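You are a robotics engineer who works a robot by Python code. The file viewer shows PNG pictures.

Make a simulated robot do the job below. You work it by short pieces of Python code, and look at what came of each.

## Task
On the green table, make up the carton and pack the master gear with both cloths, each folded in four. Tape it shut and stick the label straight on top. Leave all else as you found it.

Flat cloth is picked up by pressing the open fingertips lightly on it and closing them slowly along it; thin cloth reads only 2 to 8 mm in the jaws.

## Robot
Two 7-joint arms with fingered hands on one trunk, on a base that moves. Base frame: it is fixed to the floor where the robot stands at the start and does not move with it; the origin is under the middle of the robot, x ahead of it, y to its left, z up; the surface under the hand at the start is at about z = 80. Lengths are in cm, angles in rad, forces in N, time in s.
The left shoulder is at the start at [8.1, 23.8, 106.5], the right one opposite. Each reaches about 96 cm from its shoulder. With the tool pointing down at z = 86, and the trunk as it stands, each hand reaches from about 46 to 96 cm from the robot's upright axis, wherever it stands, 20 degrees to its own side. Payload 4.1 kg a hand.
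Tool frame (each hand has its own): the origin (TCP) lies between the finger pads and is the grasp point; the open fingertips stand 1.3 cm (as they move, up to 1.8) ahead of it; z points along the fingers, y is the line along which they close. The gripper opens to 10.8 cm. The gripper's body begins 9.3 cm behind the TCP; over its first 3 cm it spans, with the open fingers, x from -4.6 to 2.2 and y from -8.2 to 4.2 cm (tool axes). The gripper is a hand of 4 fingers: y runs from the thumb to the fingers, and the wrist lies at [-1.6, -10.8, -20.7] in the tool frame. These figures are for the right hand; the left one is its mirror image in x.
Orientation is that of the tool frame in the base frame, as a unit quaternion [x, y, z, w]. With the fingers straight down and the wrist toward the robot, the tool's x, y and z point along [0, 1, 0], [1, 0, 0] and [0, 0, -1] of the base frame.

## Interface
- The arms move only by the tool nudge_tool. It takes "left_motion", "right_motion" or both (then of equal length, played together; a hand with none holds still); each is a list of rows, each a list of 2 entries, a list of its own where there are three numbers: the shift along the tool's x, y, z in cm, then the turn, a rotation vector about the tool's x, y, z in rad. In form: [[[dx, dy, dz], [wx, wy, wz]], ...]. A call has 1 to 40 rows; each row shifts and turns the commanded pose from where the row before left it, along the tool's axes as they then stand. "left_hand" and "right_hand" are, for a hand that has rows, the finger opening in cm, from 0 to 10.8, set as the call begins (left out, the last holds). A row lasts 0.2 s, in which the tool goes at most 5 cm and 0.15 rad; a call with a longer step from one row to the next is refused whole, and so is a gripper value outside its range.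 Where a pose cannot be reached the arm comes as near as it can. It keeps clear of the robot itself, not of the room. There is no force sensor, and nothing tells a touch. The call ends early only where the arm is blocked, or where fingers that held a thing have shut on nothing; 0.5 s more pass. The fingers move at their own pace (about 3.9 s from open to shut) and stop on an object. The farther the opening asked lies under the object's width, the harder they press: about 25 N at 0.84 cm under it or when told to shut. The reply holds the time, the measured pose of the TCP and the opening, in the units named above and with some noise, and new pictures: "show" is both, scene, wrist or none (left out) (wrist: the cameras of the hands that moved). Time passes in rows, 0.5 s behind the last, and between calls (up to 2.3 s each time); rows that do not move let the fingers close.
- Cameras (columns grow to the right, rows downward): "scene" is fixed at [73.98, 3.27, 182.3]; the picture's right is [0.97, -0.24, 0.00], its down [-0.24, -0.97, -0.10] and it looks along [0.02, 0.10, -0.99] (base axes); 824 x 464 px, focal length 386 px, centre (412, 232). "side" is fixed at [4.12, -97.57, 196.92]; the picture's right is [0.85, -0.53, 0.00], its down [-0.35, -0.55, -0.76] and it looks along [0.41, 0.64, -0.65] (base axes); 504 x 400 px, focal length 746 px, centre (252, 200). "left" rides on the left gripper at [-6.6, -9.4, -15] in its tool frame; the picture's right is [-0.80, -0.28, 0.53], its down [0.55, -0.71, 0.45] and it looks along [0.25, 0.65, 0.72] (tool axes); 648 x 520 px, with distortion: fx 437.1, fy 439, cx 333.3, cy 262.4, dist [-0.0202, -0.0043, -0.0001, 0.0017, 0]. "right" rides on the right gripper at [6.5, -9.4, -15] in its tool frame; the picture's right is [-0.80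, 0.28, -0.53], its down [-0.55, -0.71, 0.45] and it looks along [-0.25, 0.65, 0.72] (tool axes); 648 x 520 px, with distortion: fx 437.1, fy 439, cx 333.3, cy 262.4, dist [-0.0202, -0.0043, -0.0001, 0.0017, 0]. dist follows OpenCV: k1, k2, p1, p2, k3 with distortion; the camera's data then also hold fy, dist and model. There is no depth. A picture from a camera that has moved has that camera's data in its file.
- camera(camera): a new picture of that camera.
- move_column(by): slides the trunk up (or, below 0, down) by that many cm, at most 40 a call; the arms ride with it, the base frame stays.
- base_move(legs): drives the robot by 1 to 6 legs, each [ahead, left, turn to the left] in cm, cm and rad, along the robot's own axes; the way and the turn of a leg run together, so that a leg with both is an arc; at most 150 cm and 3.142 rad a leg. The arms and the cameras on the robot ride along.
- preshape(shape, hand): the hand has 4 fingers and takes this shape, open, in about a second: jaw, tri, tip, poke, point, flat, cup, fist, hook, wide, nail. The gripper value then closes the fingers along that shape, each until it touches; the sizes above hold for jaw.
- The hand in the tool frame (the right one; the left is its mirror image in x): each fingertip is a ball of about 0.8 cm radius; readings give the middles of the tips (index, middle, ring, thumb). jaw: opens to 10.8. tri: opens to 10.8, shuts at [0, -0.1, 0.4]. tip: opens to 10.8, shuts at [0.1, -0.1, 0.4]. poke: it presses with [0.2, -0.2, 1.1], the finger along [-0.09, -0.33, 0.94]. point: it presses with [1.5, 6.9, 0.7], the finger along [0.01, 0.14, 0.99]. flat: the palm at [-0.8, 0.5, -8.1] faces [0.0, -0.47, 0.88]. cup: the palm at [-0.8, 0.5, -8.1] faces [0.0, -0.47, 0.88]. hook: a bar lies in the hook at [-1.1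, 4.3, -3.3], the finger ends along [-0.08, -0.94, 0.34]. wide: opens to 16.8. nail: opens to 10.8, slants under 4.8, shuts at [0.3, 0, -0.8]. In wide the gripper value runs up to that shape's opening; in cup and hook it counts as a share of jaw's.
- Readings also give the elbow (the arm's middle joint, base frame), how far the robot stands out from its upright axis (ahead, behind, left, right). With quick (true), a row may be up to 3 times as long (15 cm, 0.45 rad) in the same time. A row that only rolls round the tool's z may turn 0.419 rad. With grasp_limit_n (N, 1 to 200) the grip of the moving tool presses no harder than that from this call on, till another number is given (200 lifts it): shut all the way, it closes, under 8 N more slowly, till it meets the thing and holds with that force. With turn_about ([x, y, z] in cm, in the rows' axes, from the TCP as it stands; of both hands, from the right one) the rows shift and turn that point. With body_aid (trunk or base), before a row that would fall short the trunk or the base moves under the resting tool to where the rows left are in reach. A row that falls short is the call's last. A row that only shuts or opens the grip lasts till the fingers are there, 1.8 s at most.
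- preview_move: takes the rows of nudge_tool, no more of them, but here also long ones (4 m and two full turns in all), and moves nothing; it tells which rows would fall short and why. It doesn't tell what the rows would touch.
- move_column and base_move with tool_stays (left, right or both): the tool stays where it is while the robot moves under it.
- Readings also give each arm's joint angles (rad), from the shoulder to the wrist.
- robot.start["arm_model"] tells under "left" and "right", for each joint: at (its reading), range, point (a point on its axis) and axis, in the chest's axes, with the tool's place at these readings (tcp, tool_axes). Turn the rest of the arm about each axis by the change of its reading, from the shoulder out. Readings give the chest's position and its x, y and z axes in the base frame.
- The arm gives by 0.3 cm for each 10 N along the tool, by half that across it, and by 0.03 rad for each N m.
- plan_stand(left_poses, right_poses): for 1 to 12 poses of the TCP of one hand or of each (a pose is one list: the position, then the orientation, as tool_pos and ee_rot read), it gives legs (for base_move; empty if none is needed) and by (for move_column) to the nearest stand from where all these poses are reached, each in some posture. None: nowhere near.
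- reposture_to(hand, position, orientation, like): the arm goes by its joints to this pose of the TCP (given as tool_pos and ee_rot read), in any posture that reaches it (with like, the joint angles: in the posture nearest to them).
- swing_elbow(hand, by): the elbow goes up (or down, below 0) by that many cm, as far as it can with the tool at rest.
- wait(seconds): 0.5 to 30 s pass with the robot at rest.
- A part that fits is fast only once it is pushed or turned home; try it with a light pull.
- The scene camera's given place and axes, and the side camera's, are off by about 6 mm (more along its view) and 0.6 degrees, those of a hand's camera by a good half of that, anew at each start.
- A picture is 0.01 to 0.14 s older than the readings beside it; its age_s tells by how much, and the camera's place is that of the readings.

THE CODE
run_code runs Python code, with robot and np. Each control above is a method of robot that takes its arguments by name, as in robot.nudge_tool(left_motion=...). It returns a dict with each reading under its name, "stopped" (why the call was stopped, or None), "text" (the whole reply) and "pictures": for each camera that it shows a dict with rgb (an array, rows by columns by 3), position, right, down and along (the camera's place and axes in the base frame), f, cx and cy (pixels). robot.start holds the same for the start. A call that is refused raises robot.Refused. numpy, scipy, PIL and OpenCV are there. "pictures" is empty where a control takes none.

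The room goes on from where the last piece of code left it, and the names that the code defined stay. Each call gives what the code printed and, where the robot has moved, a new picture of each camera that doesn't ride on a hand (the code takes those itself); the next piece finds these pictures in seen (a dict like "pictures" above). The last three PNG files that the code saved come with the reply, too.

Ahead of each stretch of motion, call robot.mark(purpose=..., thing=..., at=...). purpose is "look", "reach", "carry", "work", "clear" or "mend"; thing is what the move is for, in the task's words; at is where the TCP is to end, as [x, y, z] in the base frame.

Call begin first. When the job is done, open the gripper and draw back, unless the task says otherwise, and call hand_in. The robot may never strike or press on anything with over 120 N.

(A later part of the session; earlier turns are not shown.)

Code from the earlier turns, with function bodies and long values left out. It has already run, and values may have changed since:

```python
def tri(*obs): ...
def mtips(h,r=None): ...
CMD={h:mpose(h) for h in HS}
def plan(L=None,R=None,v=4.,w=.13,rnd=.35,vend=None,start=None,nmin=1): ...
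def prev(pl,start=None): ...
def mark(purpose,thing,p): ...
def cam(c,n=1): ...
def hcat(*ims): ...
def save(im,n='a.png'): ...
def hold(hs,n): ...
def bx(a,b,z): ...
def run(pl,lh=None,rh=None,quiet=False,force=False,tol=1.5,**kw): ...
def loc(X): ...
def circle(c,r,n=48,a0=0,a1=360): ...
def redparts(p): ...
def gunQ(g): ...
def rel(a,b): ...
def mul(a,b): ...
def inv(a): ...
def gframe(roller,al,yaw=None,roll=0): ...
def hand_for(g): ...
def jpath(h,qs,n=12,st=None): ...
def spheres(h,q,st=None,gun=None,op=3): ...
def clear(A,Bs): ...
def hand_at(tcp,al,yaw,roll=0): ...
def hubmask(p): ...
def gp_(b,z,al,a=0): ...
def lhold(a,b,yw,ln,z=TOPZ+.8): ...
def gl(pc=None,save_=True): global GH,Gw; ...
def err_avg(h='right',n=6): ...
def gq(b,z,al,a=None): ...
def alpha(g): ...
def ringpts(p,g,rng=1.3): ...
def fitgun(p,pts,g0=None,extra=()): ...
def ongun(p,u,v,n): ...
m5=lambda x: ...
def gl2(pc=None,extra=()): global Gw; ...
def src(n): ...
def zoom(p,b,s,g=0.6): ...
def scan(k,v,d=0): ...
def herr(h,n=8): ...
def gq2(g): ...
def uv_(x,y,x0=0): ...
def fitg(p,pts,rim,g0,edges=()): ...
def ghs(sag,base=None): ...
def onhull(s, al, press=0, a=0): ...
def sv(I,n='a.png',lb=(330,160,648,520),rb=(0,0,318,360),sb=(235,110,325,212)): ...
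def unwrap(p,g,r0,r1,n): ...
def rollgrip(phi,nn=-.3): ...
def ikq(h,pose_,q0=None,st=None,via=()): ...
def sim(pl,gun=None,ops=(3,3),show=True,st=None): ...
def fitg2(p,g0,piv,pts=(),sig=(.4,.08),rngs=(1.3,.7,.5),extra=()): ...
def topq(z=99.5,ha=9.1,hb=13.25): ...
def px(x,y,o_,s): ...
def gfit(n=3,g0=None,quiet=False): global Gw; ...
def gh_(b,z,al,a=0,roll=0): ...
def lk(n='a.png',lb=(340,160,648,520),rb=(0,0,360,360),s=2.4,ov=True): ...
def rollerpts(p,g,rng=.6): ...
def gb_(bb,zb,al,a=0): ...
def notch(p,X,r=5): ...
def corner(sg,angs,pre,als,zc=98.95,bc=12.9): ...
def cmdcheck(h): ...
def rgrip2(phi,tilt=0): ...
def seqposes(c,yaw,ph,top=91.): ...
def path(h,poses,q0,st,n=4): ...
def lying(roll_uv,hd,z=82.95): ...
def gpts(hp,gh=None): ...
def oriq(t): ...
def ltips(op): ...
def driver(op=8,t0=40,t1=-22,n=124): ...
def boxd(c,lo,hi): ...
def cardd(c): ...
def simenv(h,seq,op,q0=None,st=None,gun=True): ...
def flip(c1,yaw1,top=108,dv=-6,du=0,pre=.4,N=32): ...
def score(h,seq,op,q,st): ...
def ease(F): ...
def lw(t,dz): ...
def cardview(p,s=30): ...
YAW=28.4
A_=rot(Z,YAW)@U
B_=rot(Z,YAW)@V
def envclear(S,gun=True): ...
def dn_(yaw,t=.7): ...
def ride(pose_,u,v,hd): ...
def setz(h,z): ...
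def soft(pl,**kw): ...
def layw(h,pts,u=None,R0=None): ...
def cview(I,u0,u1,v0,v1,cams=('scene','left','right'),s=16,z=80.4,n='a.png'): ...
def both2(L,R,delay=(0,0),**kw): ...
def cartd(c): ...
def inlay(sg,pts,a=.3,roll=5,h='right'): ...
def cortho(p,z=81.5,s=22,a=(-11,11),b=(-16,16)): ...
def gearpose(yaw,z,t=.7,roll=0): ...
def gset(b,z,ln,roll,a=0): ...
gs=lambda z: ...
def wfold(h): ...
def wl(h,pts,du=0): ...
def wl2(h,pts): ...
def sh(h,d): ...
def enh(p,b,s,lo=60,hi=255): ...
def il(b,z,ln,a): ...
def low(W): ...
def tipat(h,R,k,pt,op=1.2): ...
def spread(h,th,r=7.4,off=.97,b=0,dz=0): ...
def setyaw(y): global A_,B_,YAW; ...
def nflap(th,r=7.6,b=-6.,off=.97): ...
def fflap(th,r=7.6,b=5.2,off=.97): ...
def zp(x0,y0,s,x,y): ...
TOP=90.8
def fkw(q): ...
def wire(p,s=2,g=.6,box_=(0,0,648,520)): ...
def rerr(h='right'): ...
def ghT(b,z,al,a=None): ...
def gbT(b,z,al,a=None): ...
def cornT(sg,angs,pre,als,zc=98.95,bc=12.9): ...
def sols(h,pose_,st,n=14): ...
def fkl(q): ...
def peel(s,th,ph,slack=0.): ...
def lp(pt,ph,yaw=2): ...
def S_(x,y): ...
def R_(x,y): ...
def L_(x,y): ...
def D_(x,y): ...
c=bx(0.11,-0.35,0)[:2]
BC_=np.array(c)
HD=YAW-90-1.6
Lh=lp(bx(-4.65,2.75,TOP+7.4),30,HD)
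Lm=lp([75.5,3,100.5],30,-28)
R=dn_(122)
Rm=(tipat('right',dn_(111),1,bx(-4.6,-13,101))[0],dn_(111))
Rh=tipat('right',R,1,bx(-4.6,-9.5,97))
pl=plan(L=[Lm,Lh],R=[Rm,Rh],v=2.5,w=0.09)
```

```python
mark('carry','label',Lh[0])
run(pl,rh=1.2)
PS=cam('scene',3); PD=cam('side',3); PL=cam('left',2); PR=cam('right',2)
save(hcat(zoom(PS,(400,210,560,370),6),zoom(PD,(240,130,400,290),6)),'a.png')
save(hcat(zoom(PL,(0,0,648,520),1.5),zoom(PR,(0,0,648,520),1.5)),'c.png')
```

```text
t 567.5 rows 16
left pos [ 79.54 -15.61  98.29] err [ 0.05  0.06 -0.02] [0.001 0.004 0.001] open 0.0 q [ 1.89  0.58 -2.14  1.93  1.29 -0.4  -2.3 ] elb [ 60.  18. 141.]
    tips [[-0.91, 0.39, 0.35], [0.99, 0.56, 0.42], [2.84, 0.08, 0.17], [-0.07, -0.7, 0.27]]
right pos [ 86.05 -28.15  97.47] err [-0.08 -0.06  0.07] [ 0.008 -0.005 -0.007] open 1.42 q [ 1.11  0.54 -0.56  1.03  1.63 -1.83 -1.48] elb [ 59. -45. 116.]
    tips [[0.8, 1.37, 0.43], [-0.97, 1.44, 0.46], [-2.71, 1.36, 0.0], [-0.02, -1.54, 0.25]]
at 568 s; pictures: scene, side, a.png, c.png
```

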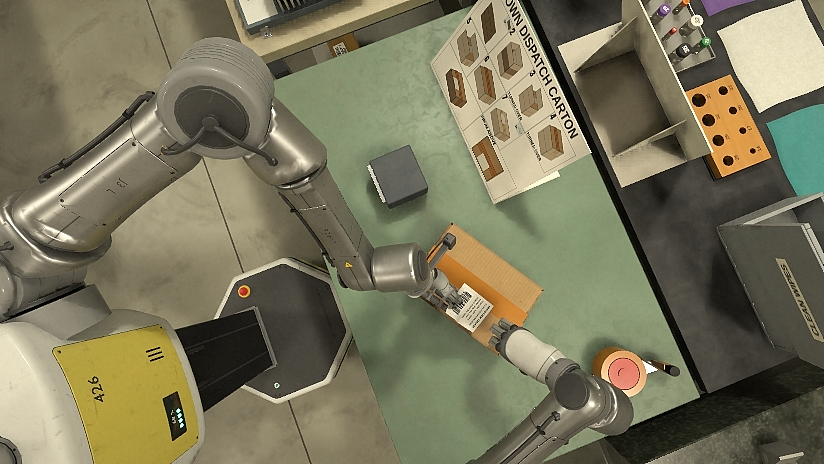

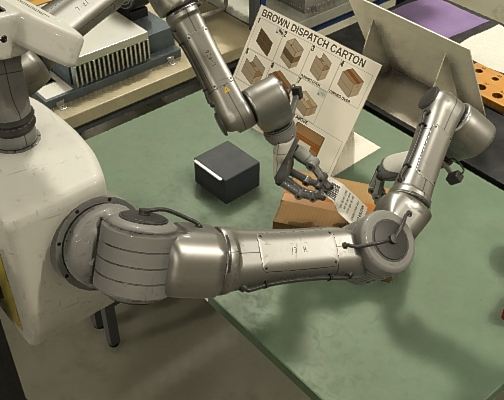

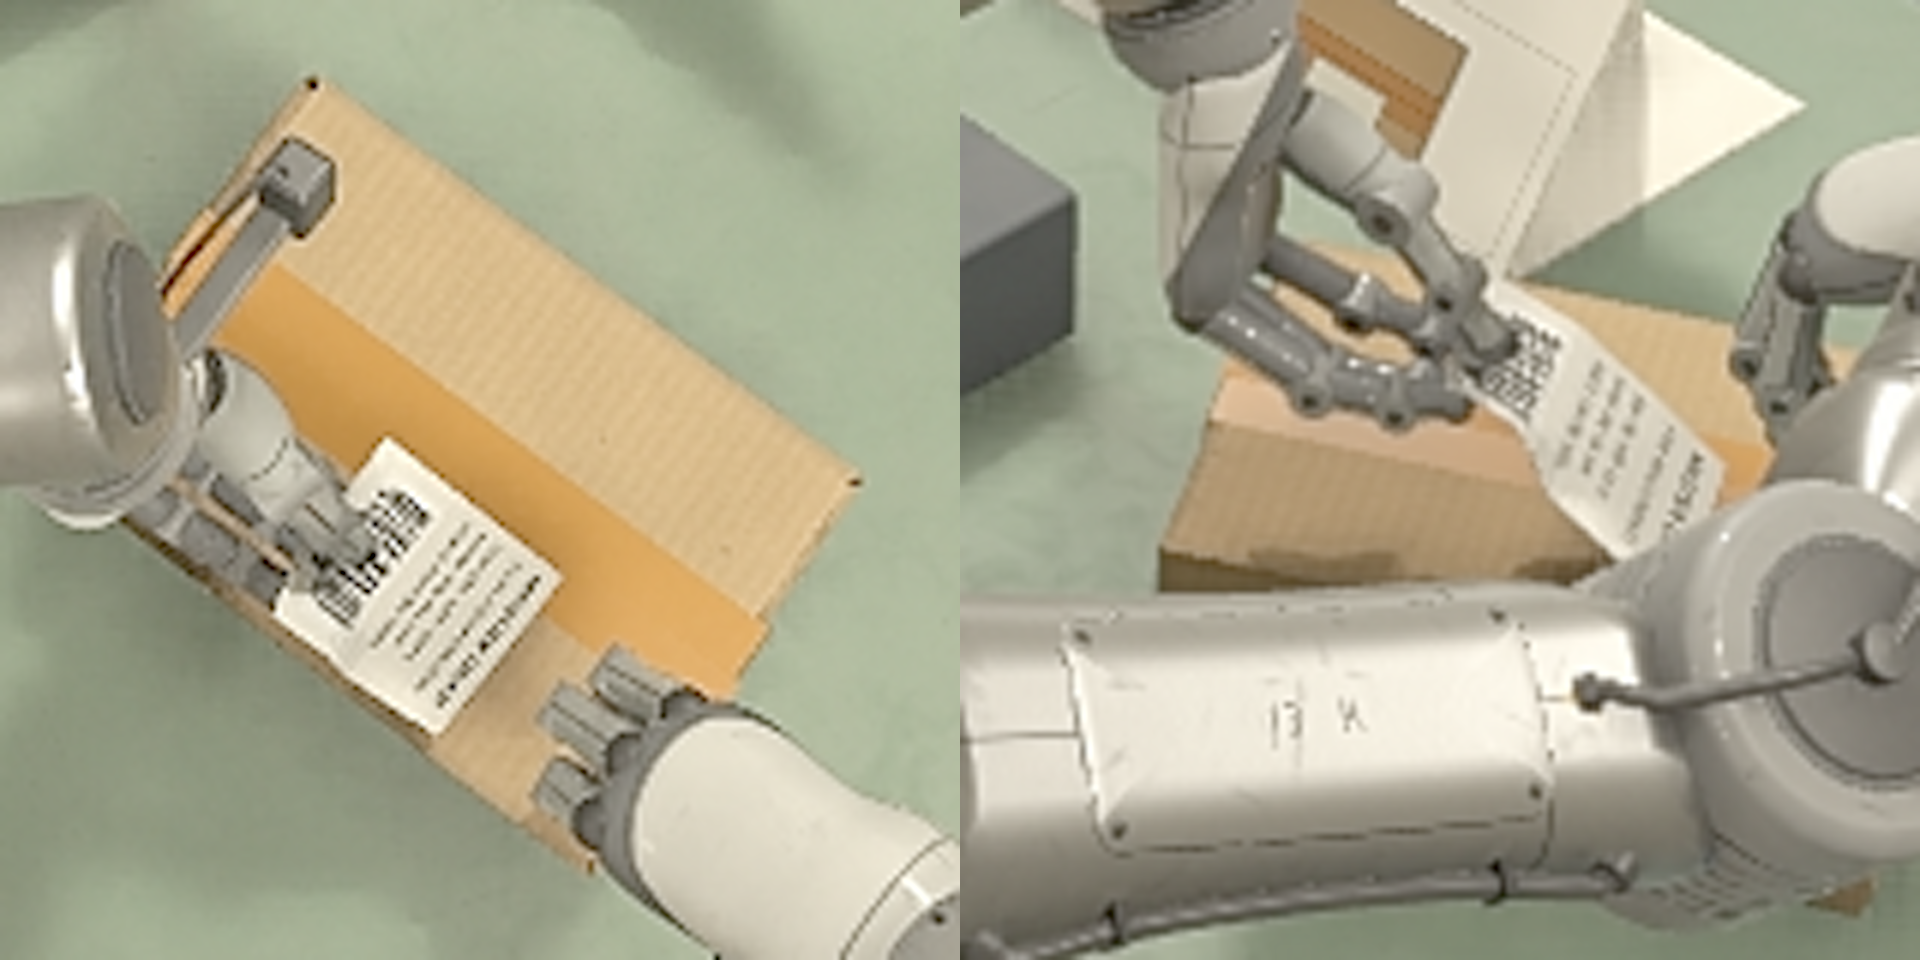

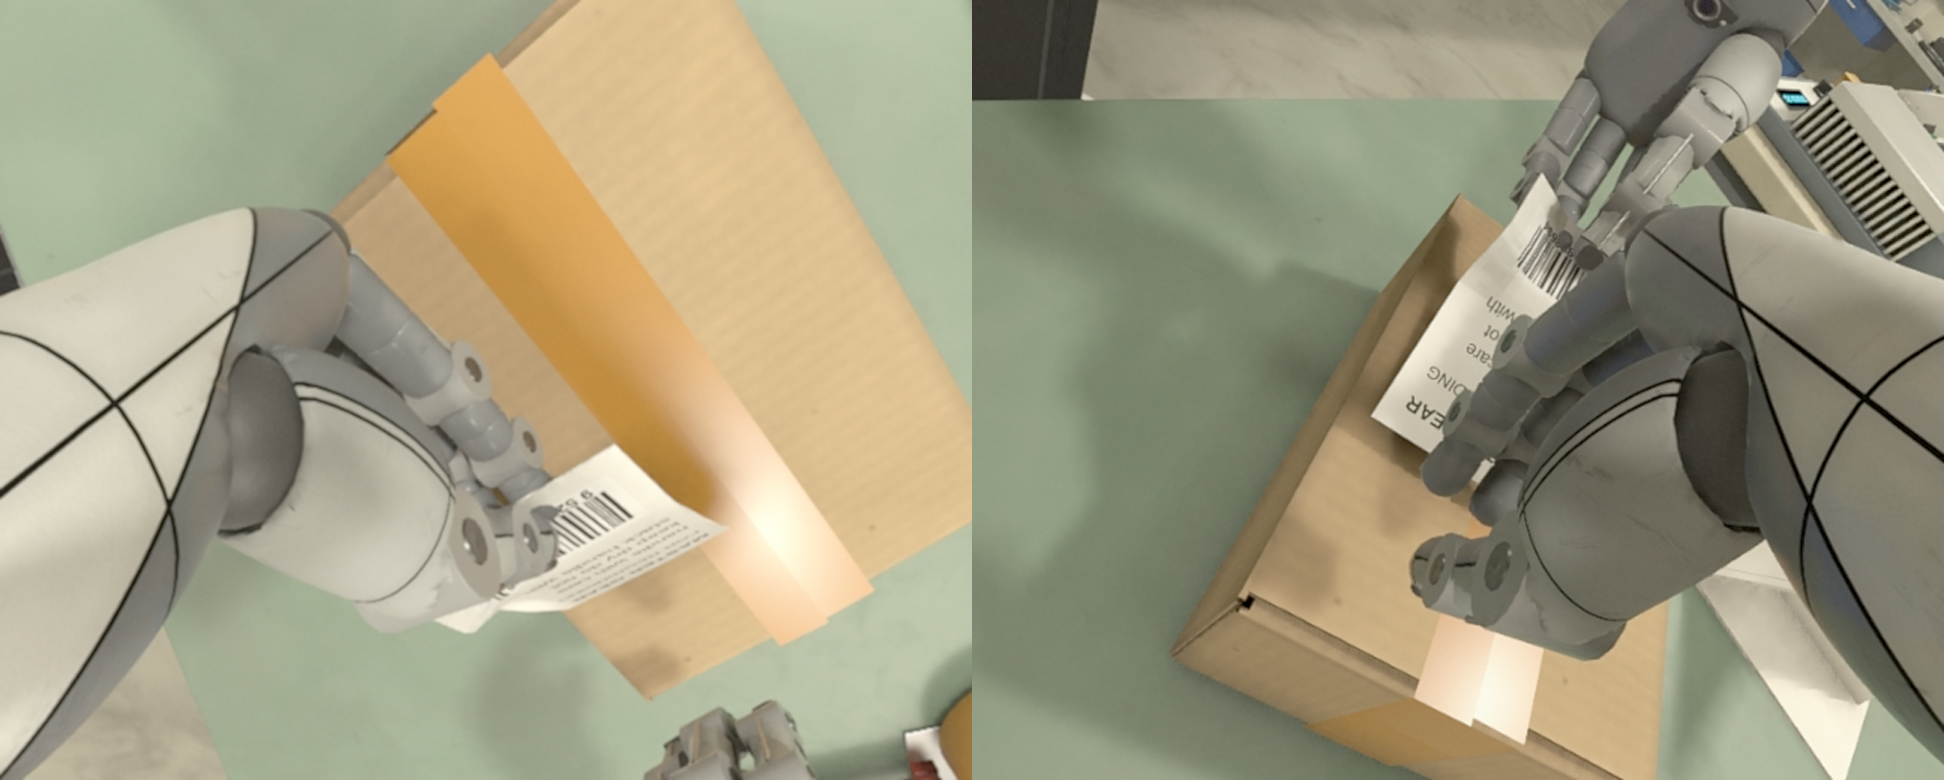

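```python
def S_(x,y): return (PS,)+tuple(zp(400,210,6,x,y))
def D_(x,y): return (PD,)+tuple(zp(240,130,6,x-960,y))
def R_(x,y): return (PR,)+tuple(zp(0,0,1.5,x-972,y))
def L_(x,y): return (PL,)+tuple(zp(0,0,1.5,x,y))
for n,o in dict(FR=(S_(440,736),R_(1371,415),L_(566,610)),FL=(S_(563,577),D_(1727,467),L_(728,529)),HL=(S_(386,435),D_(1500,275),L_(614,445)),HR=(S_(273,607),R_(1542,173),L_(468,632))).items():
    p,r=tri(*o); print(n,np.round(loc(p),2),r)
save(hcat(cortho(PS,z=TOP+1,s=28),cortho(PL,z=TOP,s=28)),'b.png')
```

```text
FR [-8.34 -5.3  91.83] [0.07, 0.08, 0.09]
FL [-0.74 -5.56 92.19] [0.09, 0.01, 0.08]
HL [-0.79  3.44 98.7 ] [0.29, 0.27, 0.05]
HR [ -7.73   2.73 100.01] [0.86, 0.56, 1.21]
at 568 s; pictures: b.png
```

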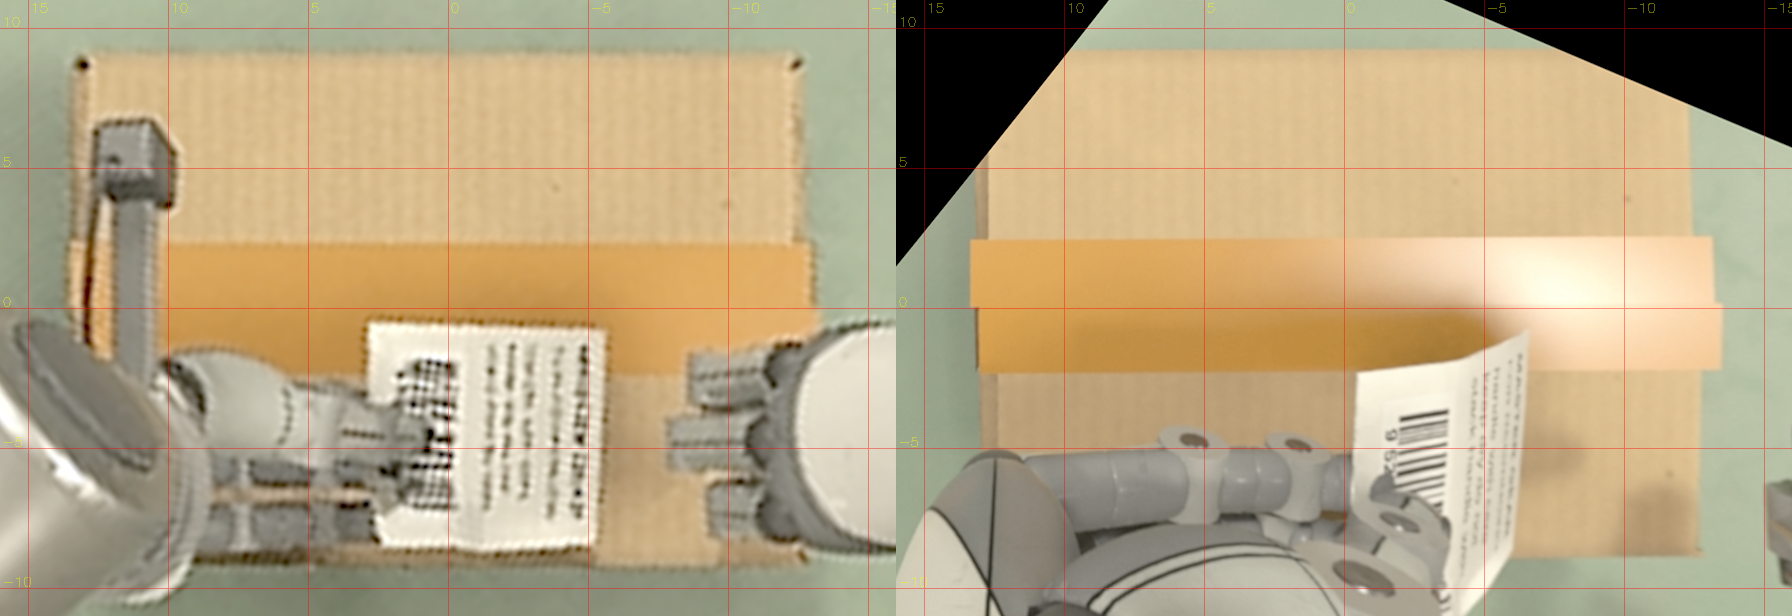

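```python
save(hcat(zoom(PL,(400,380,600,480),5),zoom(PR,(160,370,400,510),4)),'a.png')
print(loc(PL['position']) , loc(PR['position']))
```

```text
[  2.17  11.06 114.07] [-12.55 -20.49 112.52]
at 568 s; pictures: a.png
```

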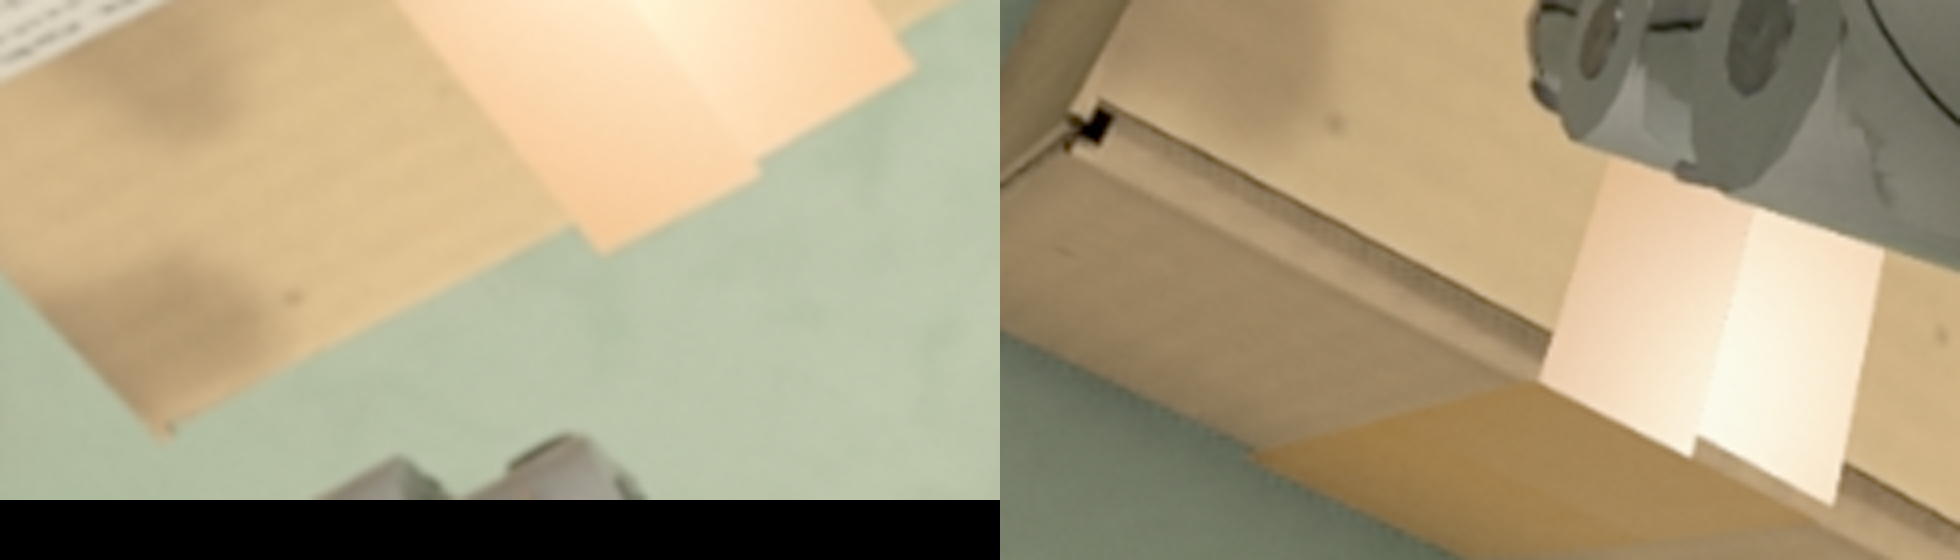

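```python
def L2(x,y): return (PL,)+tuple(zp(400,380,5,x,y))
def R2(x,y): return (PR,)+tuple(zp(160,370,4,x-1000,y))
for n,o in dict(spot=(L2(293,298),R2(1334,123)),tapeN=(L2(603,258),R2(1539,378)),tapeM=(L2(762,175),R2(1694,459)),tapeF=(L2(917,66),R2(1834,506)),tf=(L2(575,227),R2(1551,335))).items():
    p,r=tri(*o); print(n,np.round(loc(p),2),r)
```

```text
spot [ -6.15 -11.86  90.52] [0.13, 0.13]
tapeN [ -2.32 -13.57  90.7 ] [0.1, 0.1]
tapeM [  0.13 -13.58  90.74] [0.02, 0.02]
tapeF [  2.55 -13.25  90.64] [0.03, 0.03]
tf [ -2.34 -12.98  90.62] [0.06, 0.06]
at 568 s; pictures: none, as the robot has not moved
```

```python
TN=90.6
def lq(a,b,z,ph=30,rl=-3.0,yw=None):
    pt=bx(a,b,z); p,R=lp(pt,ph,HD if yw is None else yw)
    off=R.T@(np.array(p)-pt)
    c,s=np.cos(np.radians(rl)),np.sin(np.radians(rl))
    R2_=R@np.array([[c,-s,0],[s,c,0],[0,0,1]])
    return (pt+R2_@off,R2_)
W=[lq(-4.65,2.45,TN+6.4),lq(-4.65,3.0,TN+4.9,29),lq(-4.65,3.35,TN+3.8,28)]
simenv('left',W,0.0,gun=False)
pl=plan(L=W,v=0.8,w=0.04)
print(len(pl['left']))
mark('carry','label',W[-1][0])
run(pl)
PS=cam('scene',3); PD=cam('side',3); PL=cam('left',2); PR=cam('right',2)
save(hcat(cortho(PS,z=TN,s=28),zoom(PD,(260,150,380,250),7)),'a.png')
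save(hcat(zoom(PL,(0,0,648,520),1.5),zoom(PR,(0,0,648,520),1.5)),'c.png')
```

```text
left err 0.0 margin (0.47, 3, 0) {'disp': (18.4, 'hand', 2), 'card': (26.8, 'fing', 2), 'table': (12.6, 'fing', 2), 'carton': (2.0, 'fing', 2)} q [ 1.69  0.63 -2.02  1.9   1.15 -0.47 -2.29]
7
t 569.4 rows 7
left pos [ 79.18 -15.15  94.46] err [ 0.01  0.   -0.04] [0.004 0.003 0.001] open 0.0 q [ 1.76  0.6  -2.12  1.9   1.13 -0.39 -2.21] elb [ 61.  20. 136.]
    tips [[-0.91, 0.39, 0.35], [0.99, 0.56, 0.42], [2.84, 0.08, 0.17], [-0.07, -0.7, 0.27]]
at 569 s; pictures: scene, side, a.png, c.png
```

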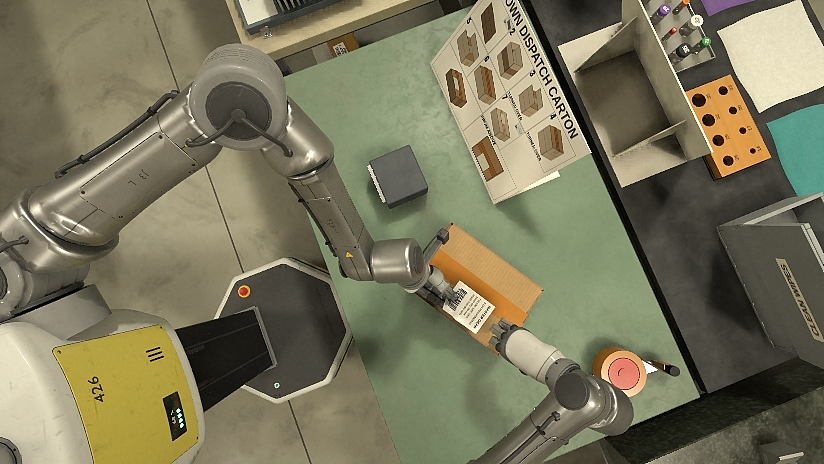

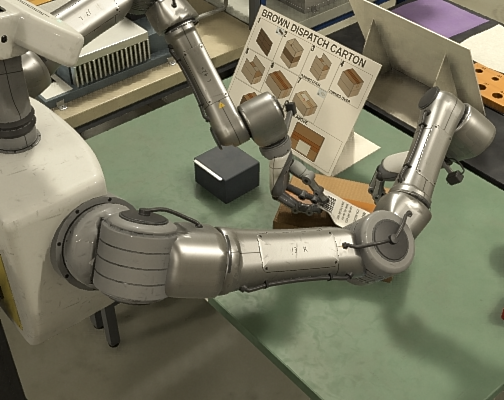

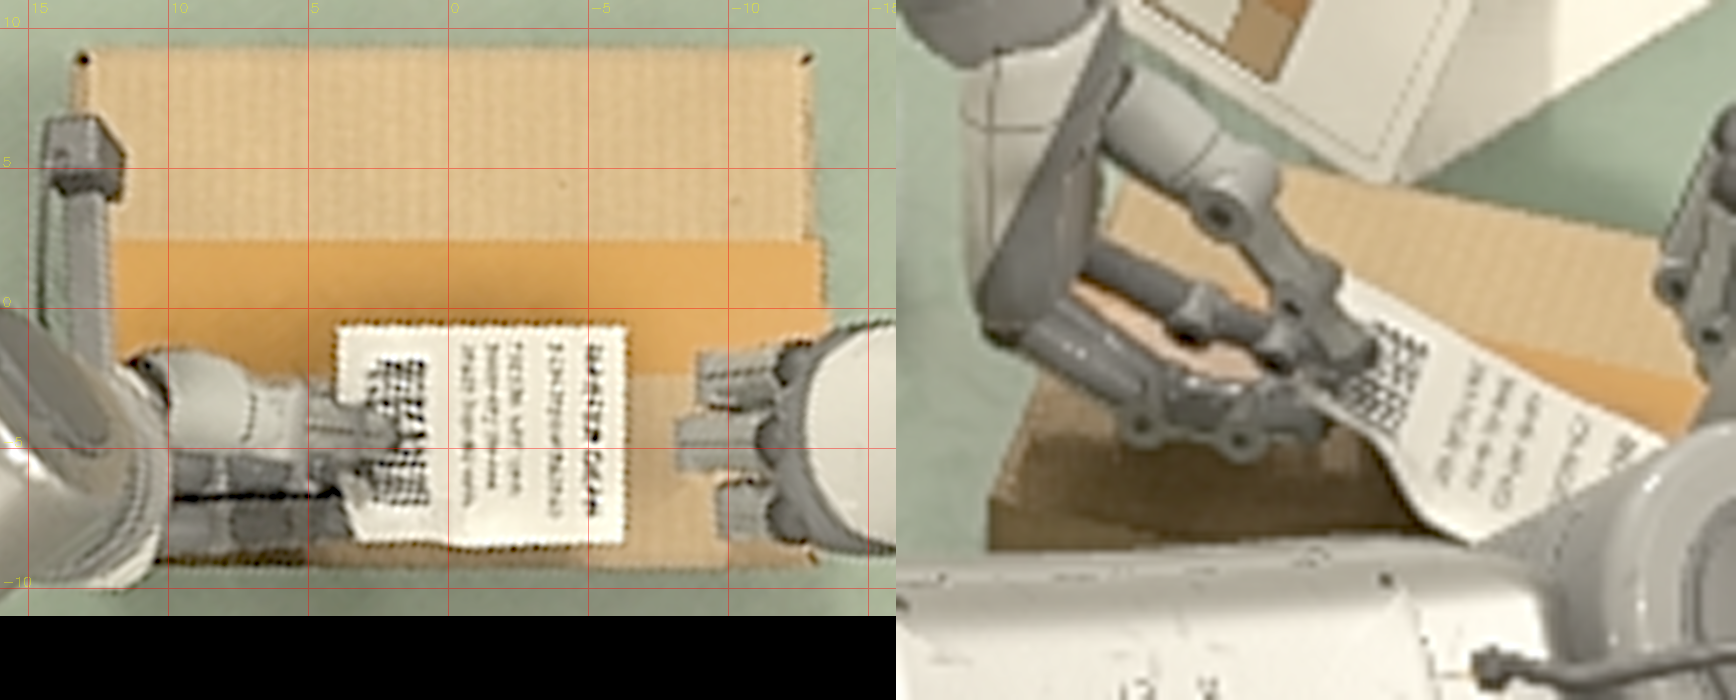

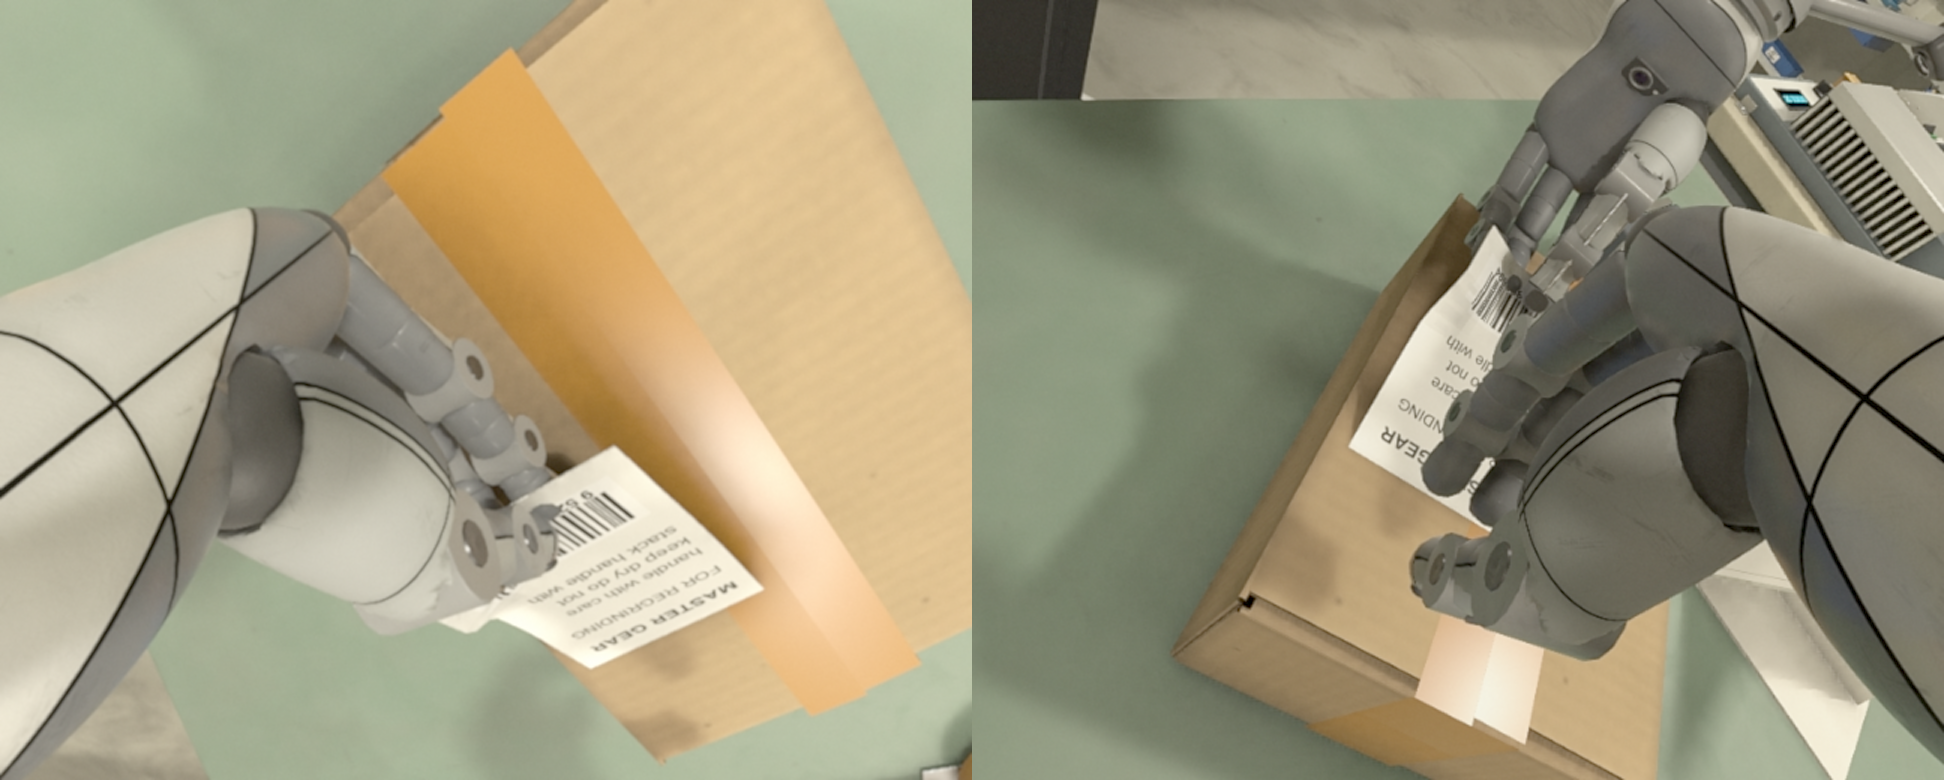

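```python
def Ry(t): return np.array([[np.cos(t),0,np.sin(t)],[0,1,0],[-np.sin(t),0,np.cos(t)]])
RW=dn_(122)@Ry(0.08)
def rt(a,b,z): return tipat('right',RW,1,bx(a,b,z))
L1=lq(-4.65,3.8,TN+3.8,28)
Rs=[rt(-4.6,-6.2,94.2),rt(-4.6,-4.8,92.6),rt(-4.6,-4.7,91.15)]
pl=plan(L=[L1,L1,L1],R=Rs,v=1.3,w=0.05,vend=0.4)
print(len(pl['left']),prev(pl))
mark('work','label',Rs[-1][0])
run(pl)
print(np.round([loc(t) for t in mtips('right')],2))
PS=cam('scene',3); PD=cam('side',3); PL=cam('left',2); PR=cam('right',2)
save(hcat(cortho(PS,z=TN,s=28),zoom(PD,(260,150,380,250),7)),'a.png')
save(hcat(zoom(PL,(0,0,648,520),1.5),zoom(PR,(0,0,648,520),1.5)),'c.png')
```

```text
8 every row is in reach
left fingertips at the last pose, as now bent (base frame): [[81.0, -3.9, 93.9], [79.5, -5.0, 93.8], [78.1, -6.1, 94.5], [80.7, -4.7, 95.0]]
right fingertips at the last pose, as now bent (base frame): [[84.5, -12.2, 91.4], [85.9, -11.1, 91.3], [87.2, -10.0, 91.6], [87.0, -14.0, 91.4]]
t 571.5 rows 8
left pos [ 78.94 -14.82  94.48] err [ 0.01 -0.04 -0.02] [ 0.005  0.004 -0.002] open 0.0 q [ 1.75  0.61 -2.12  1.91  1.12 -0.39 -2.2 ] elb [ 61.  21. 136.]
    tips [[-0.91, 0.39, 0.35], [0.99, 0.56, 0.42], [2.84, 0.08, 0.17], [-0.07, -0.7, 0.27]]
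right pos [ 83.55 -23.9   91.98] err [-0.06  0.11  0.35] [ 0.012 -0.009  0.001] open 1.42 q [ 1.05  0.45 -0.62  1.04  1.59 -1.79 -1.44] elb [ 59. -42. 112.]
    tips [[0.8, 1.37, 0.43], [-0.96, 1.27, 0.34], [-2.71, 1.36, 0.0], [-0.02, -1.54, 0.25]]
[[-6.38 -4.61 91.63]
 [-4.62 -4.71 91.6 ]
 [-2.85 -4.62 91.82]
 [-5.55 -7.52 91.7 ]]
at 572 s; pictures: scene, side, a.png, c.png
```

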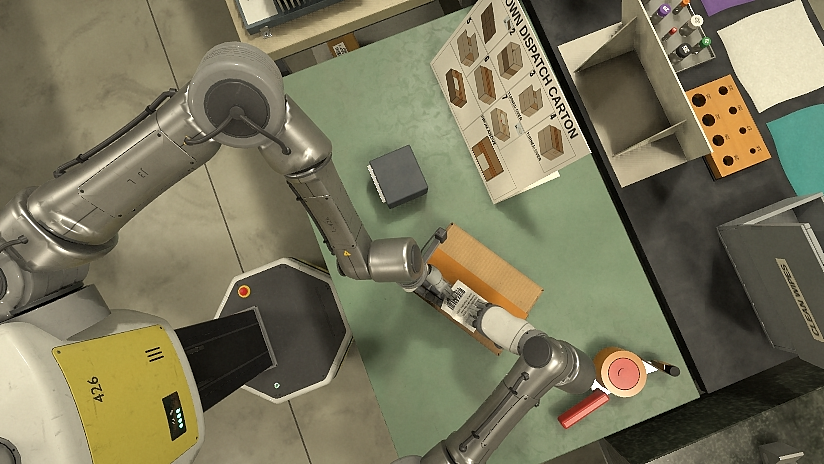

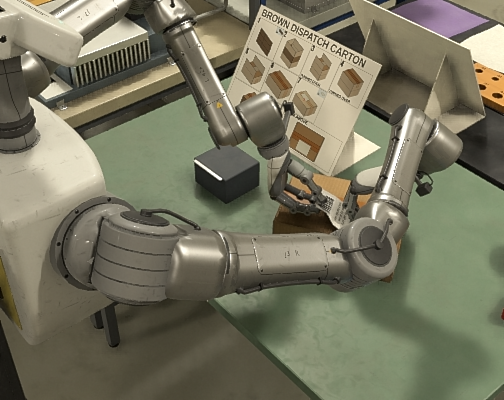

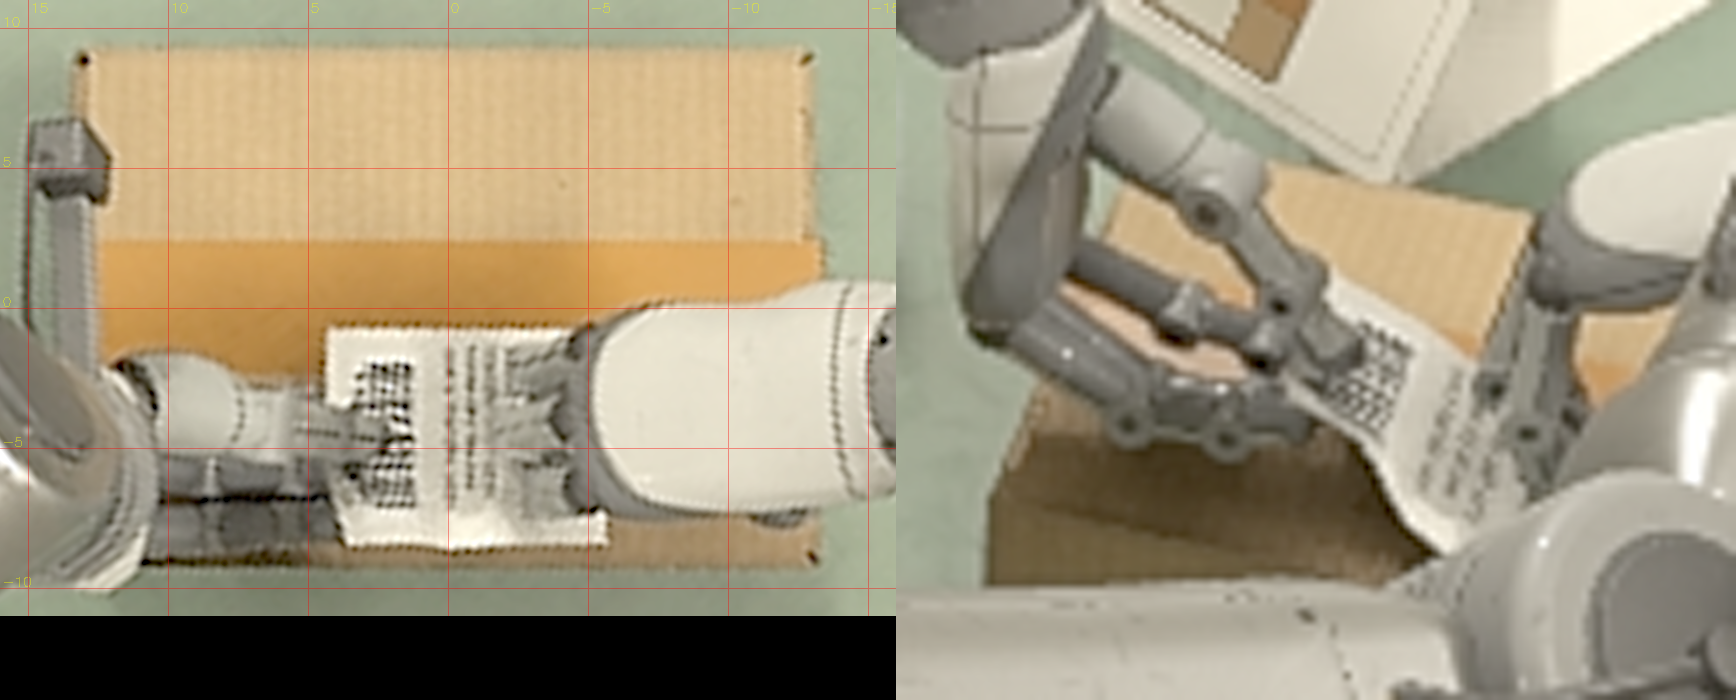

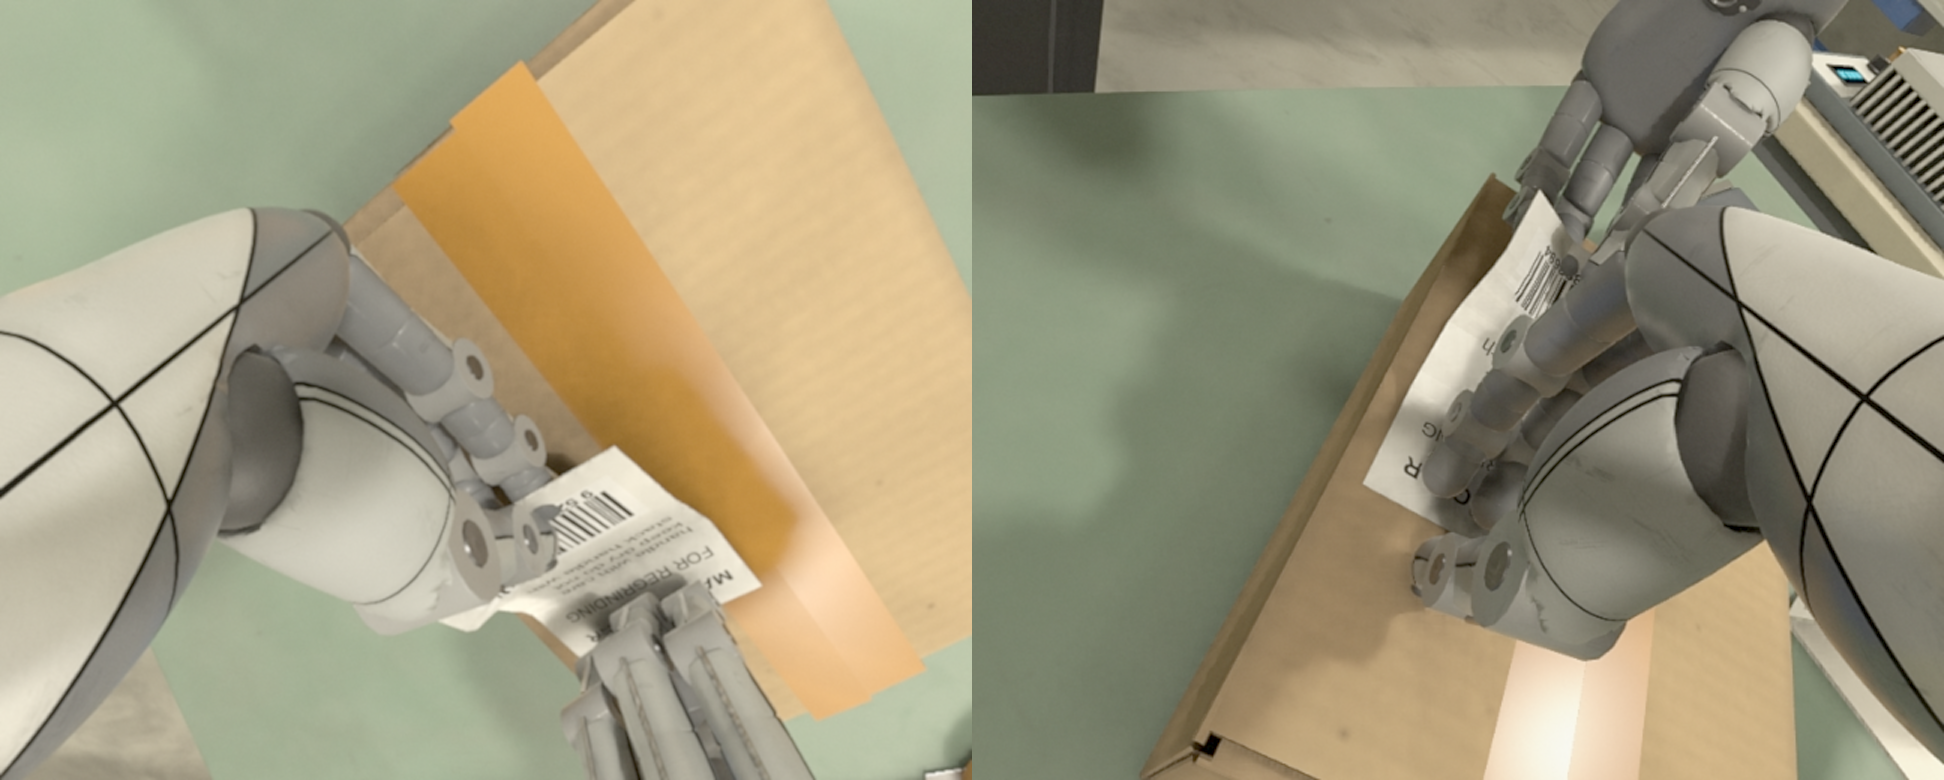

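```python
W=[lq(-4.65,6.0,TN+3.9,28),lq(-4.65,10.0,TN+4.6,28)]
simenv('left',[L1]+W,2.0,gun=False)
pl=plan(L=W,v=1.2,w=0.05)
h=hold(['left'],3)
print(type(h), h if len(str(h))<300 else '')
print(type(pl['left']), pl['left'][0])
```

```text
left err 0.0 margin (0.44, 4, 2) {'disp': (14.1, 'hand', 2), 'card': (26.5, 'fing', 0), 'table': (11.7, 'fing', 0), 'carton': (1.3, 'fing', 0)} q [ 1.66  0.8  -2.04  2.08  1.   -0.5  -2.23]
<class 'dict'> 
<class 'list'> (array([ 78.57920468, -14.2159227 ,  94.52960555]), array([[-0.84889825, -0.28238336,  0.44680129],
       [-0.52653243,  0.37788694, -0.76155437],
       [ 0.04620991, -0.88173754, -0.46947156]]))
at 572 s; pictures: none, as the robot has not moved
```

```python
pl={'left':h['left']+pl['left']}
mark('clear','label',W[-1][0])
run(pl,lh=2.0)
PS=cam('scene',3); PD=cam('side',3); PL=cam('left',2); PR=cam('right',2)
save(hcat(cortho(PS,z=TN,s=28),zoom(PD,(260,150,380,250),7)),'a.png')
save(hcat(zoom(PL,(0,0,648,520),1.5),zoom(PR,(0,0,648,520),1.5)),'c.png')
```

```text
t 575.7 rows 10
left pos [75.69 -9.53 95.31] err [ 0.05 -0.01  0.01] [ 0.002  0.004 -0.002] open 1.97 q [ 1.73  0.78 -2.12  2.08  0.96 -0.44 -2.15] elb [ 59.  27. 136.]
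    tips [[-0.84, 1.74, 0.37], [1.08, 1.82, 0.43], [2.74, 1.8, -0.04], [0.11, -1.76, 0.29]]
at 576 s; pictures: scene, side, a.png, c.png
```

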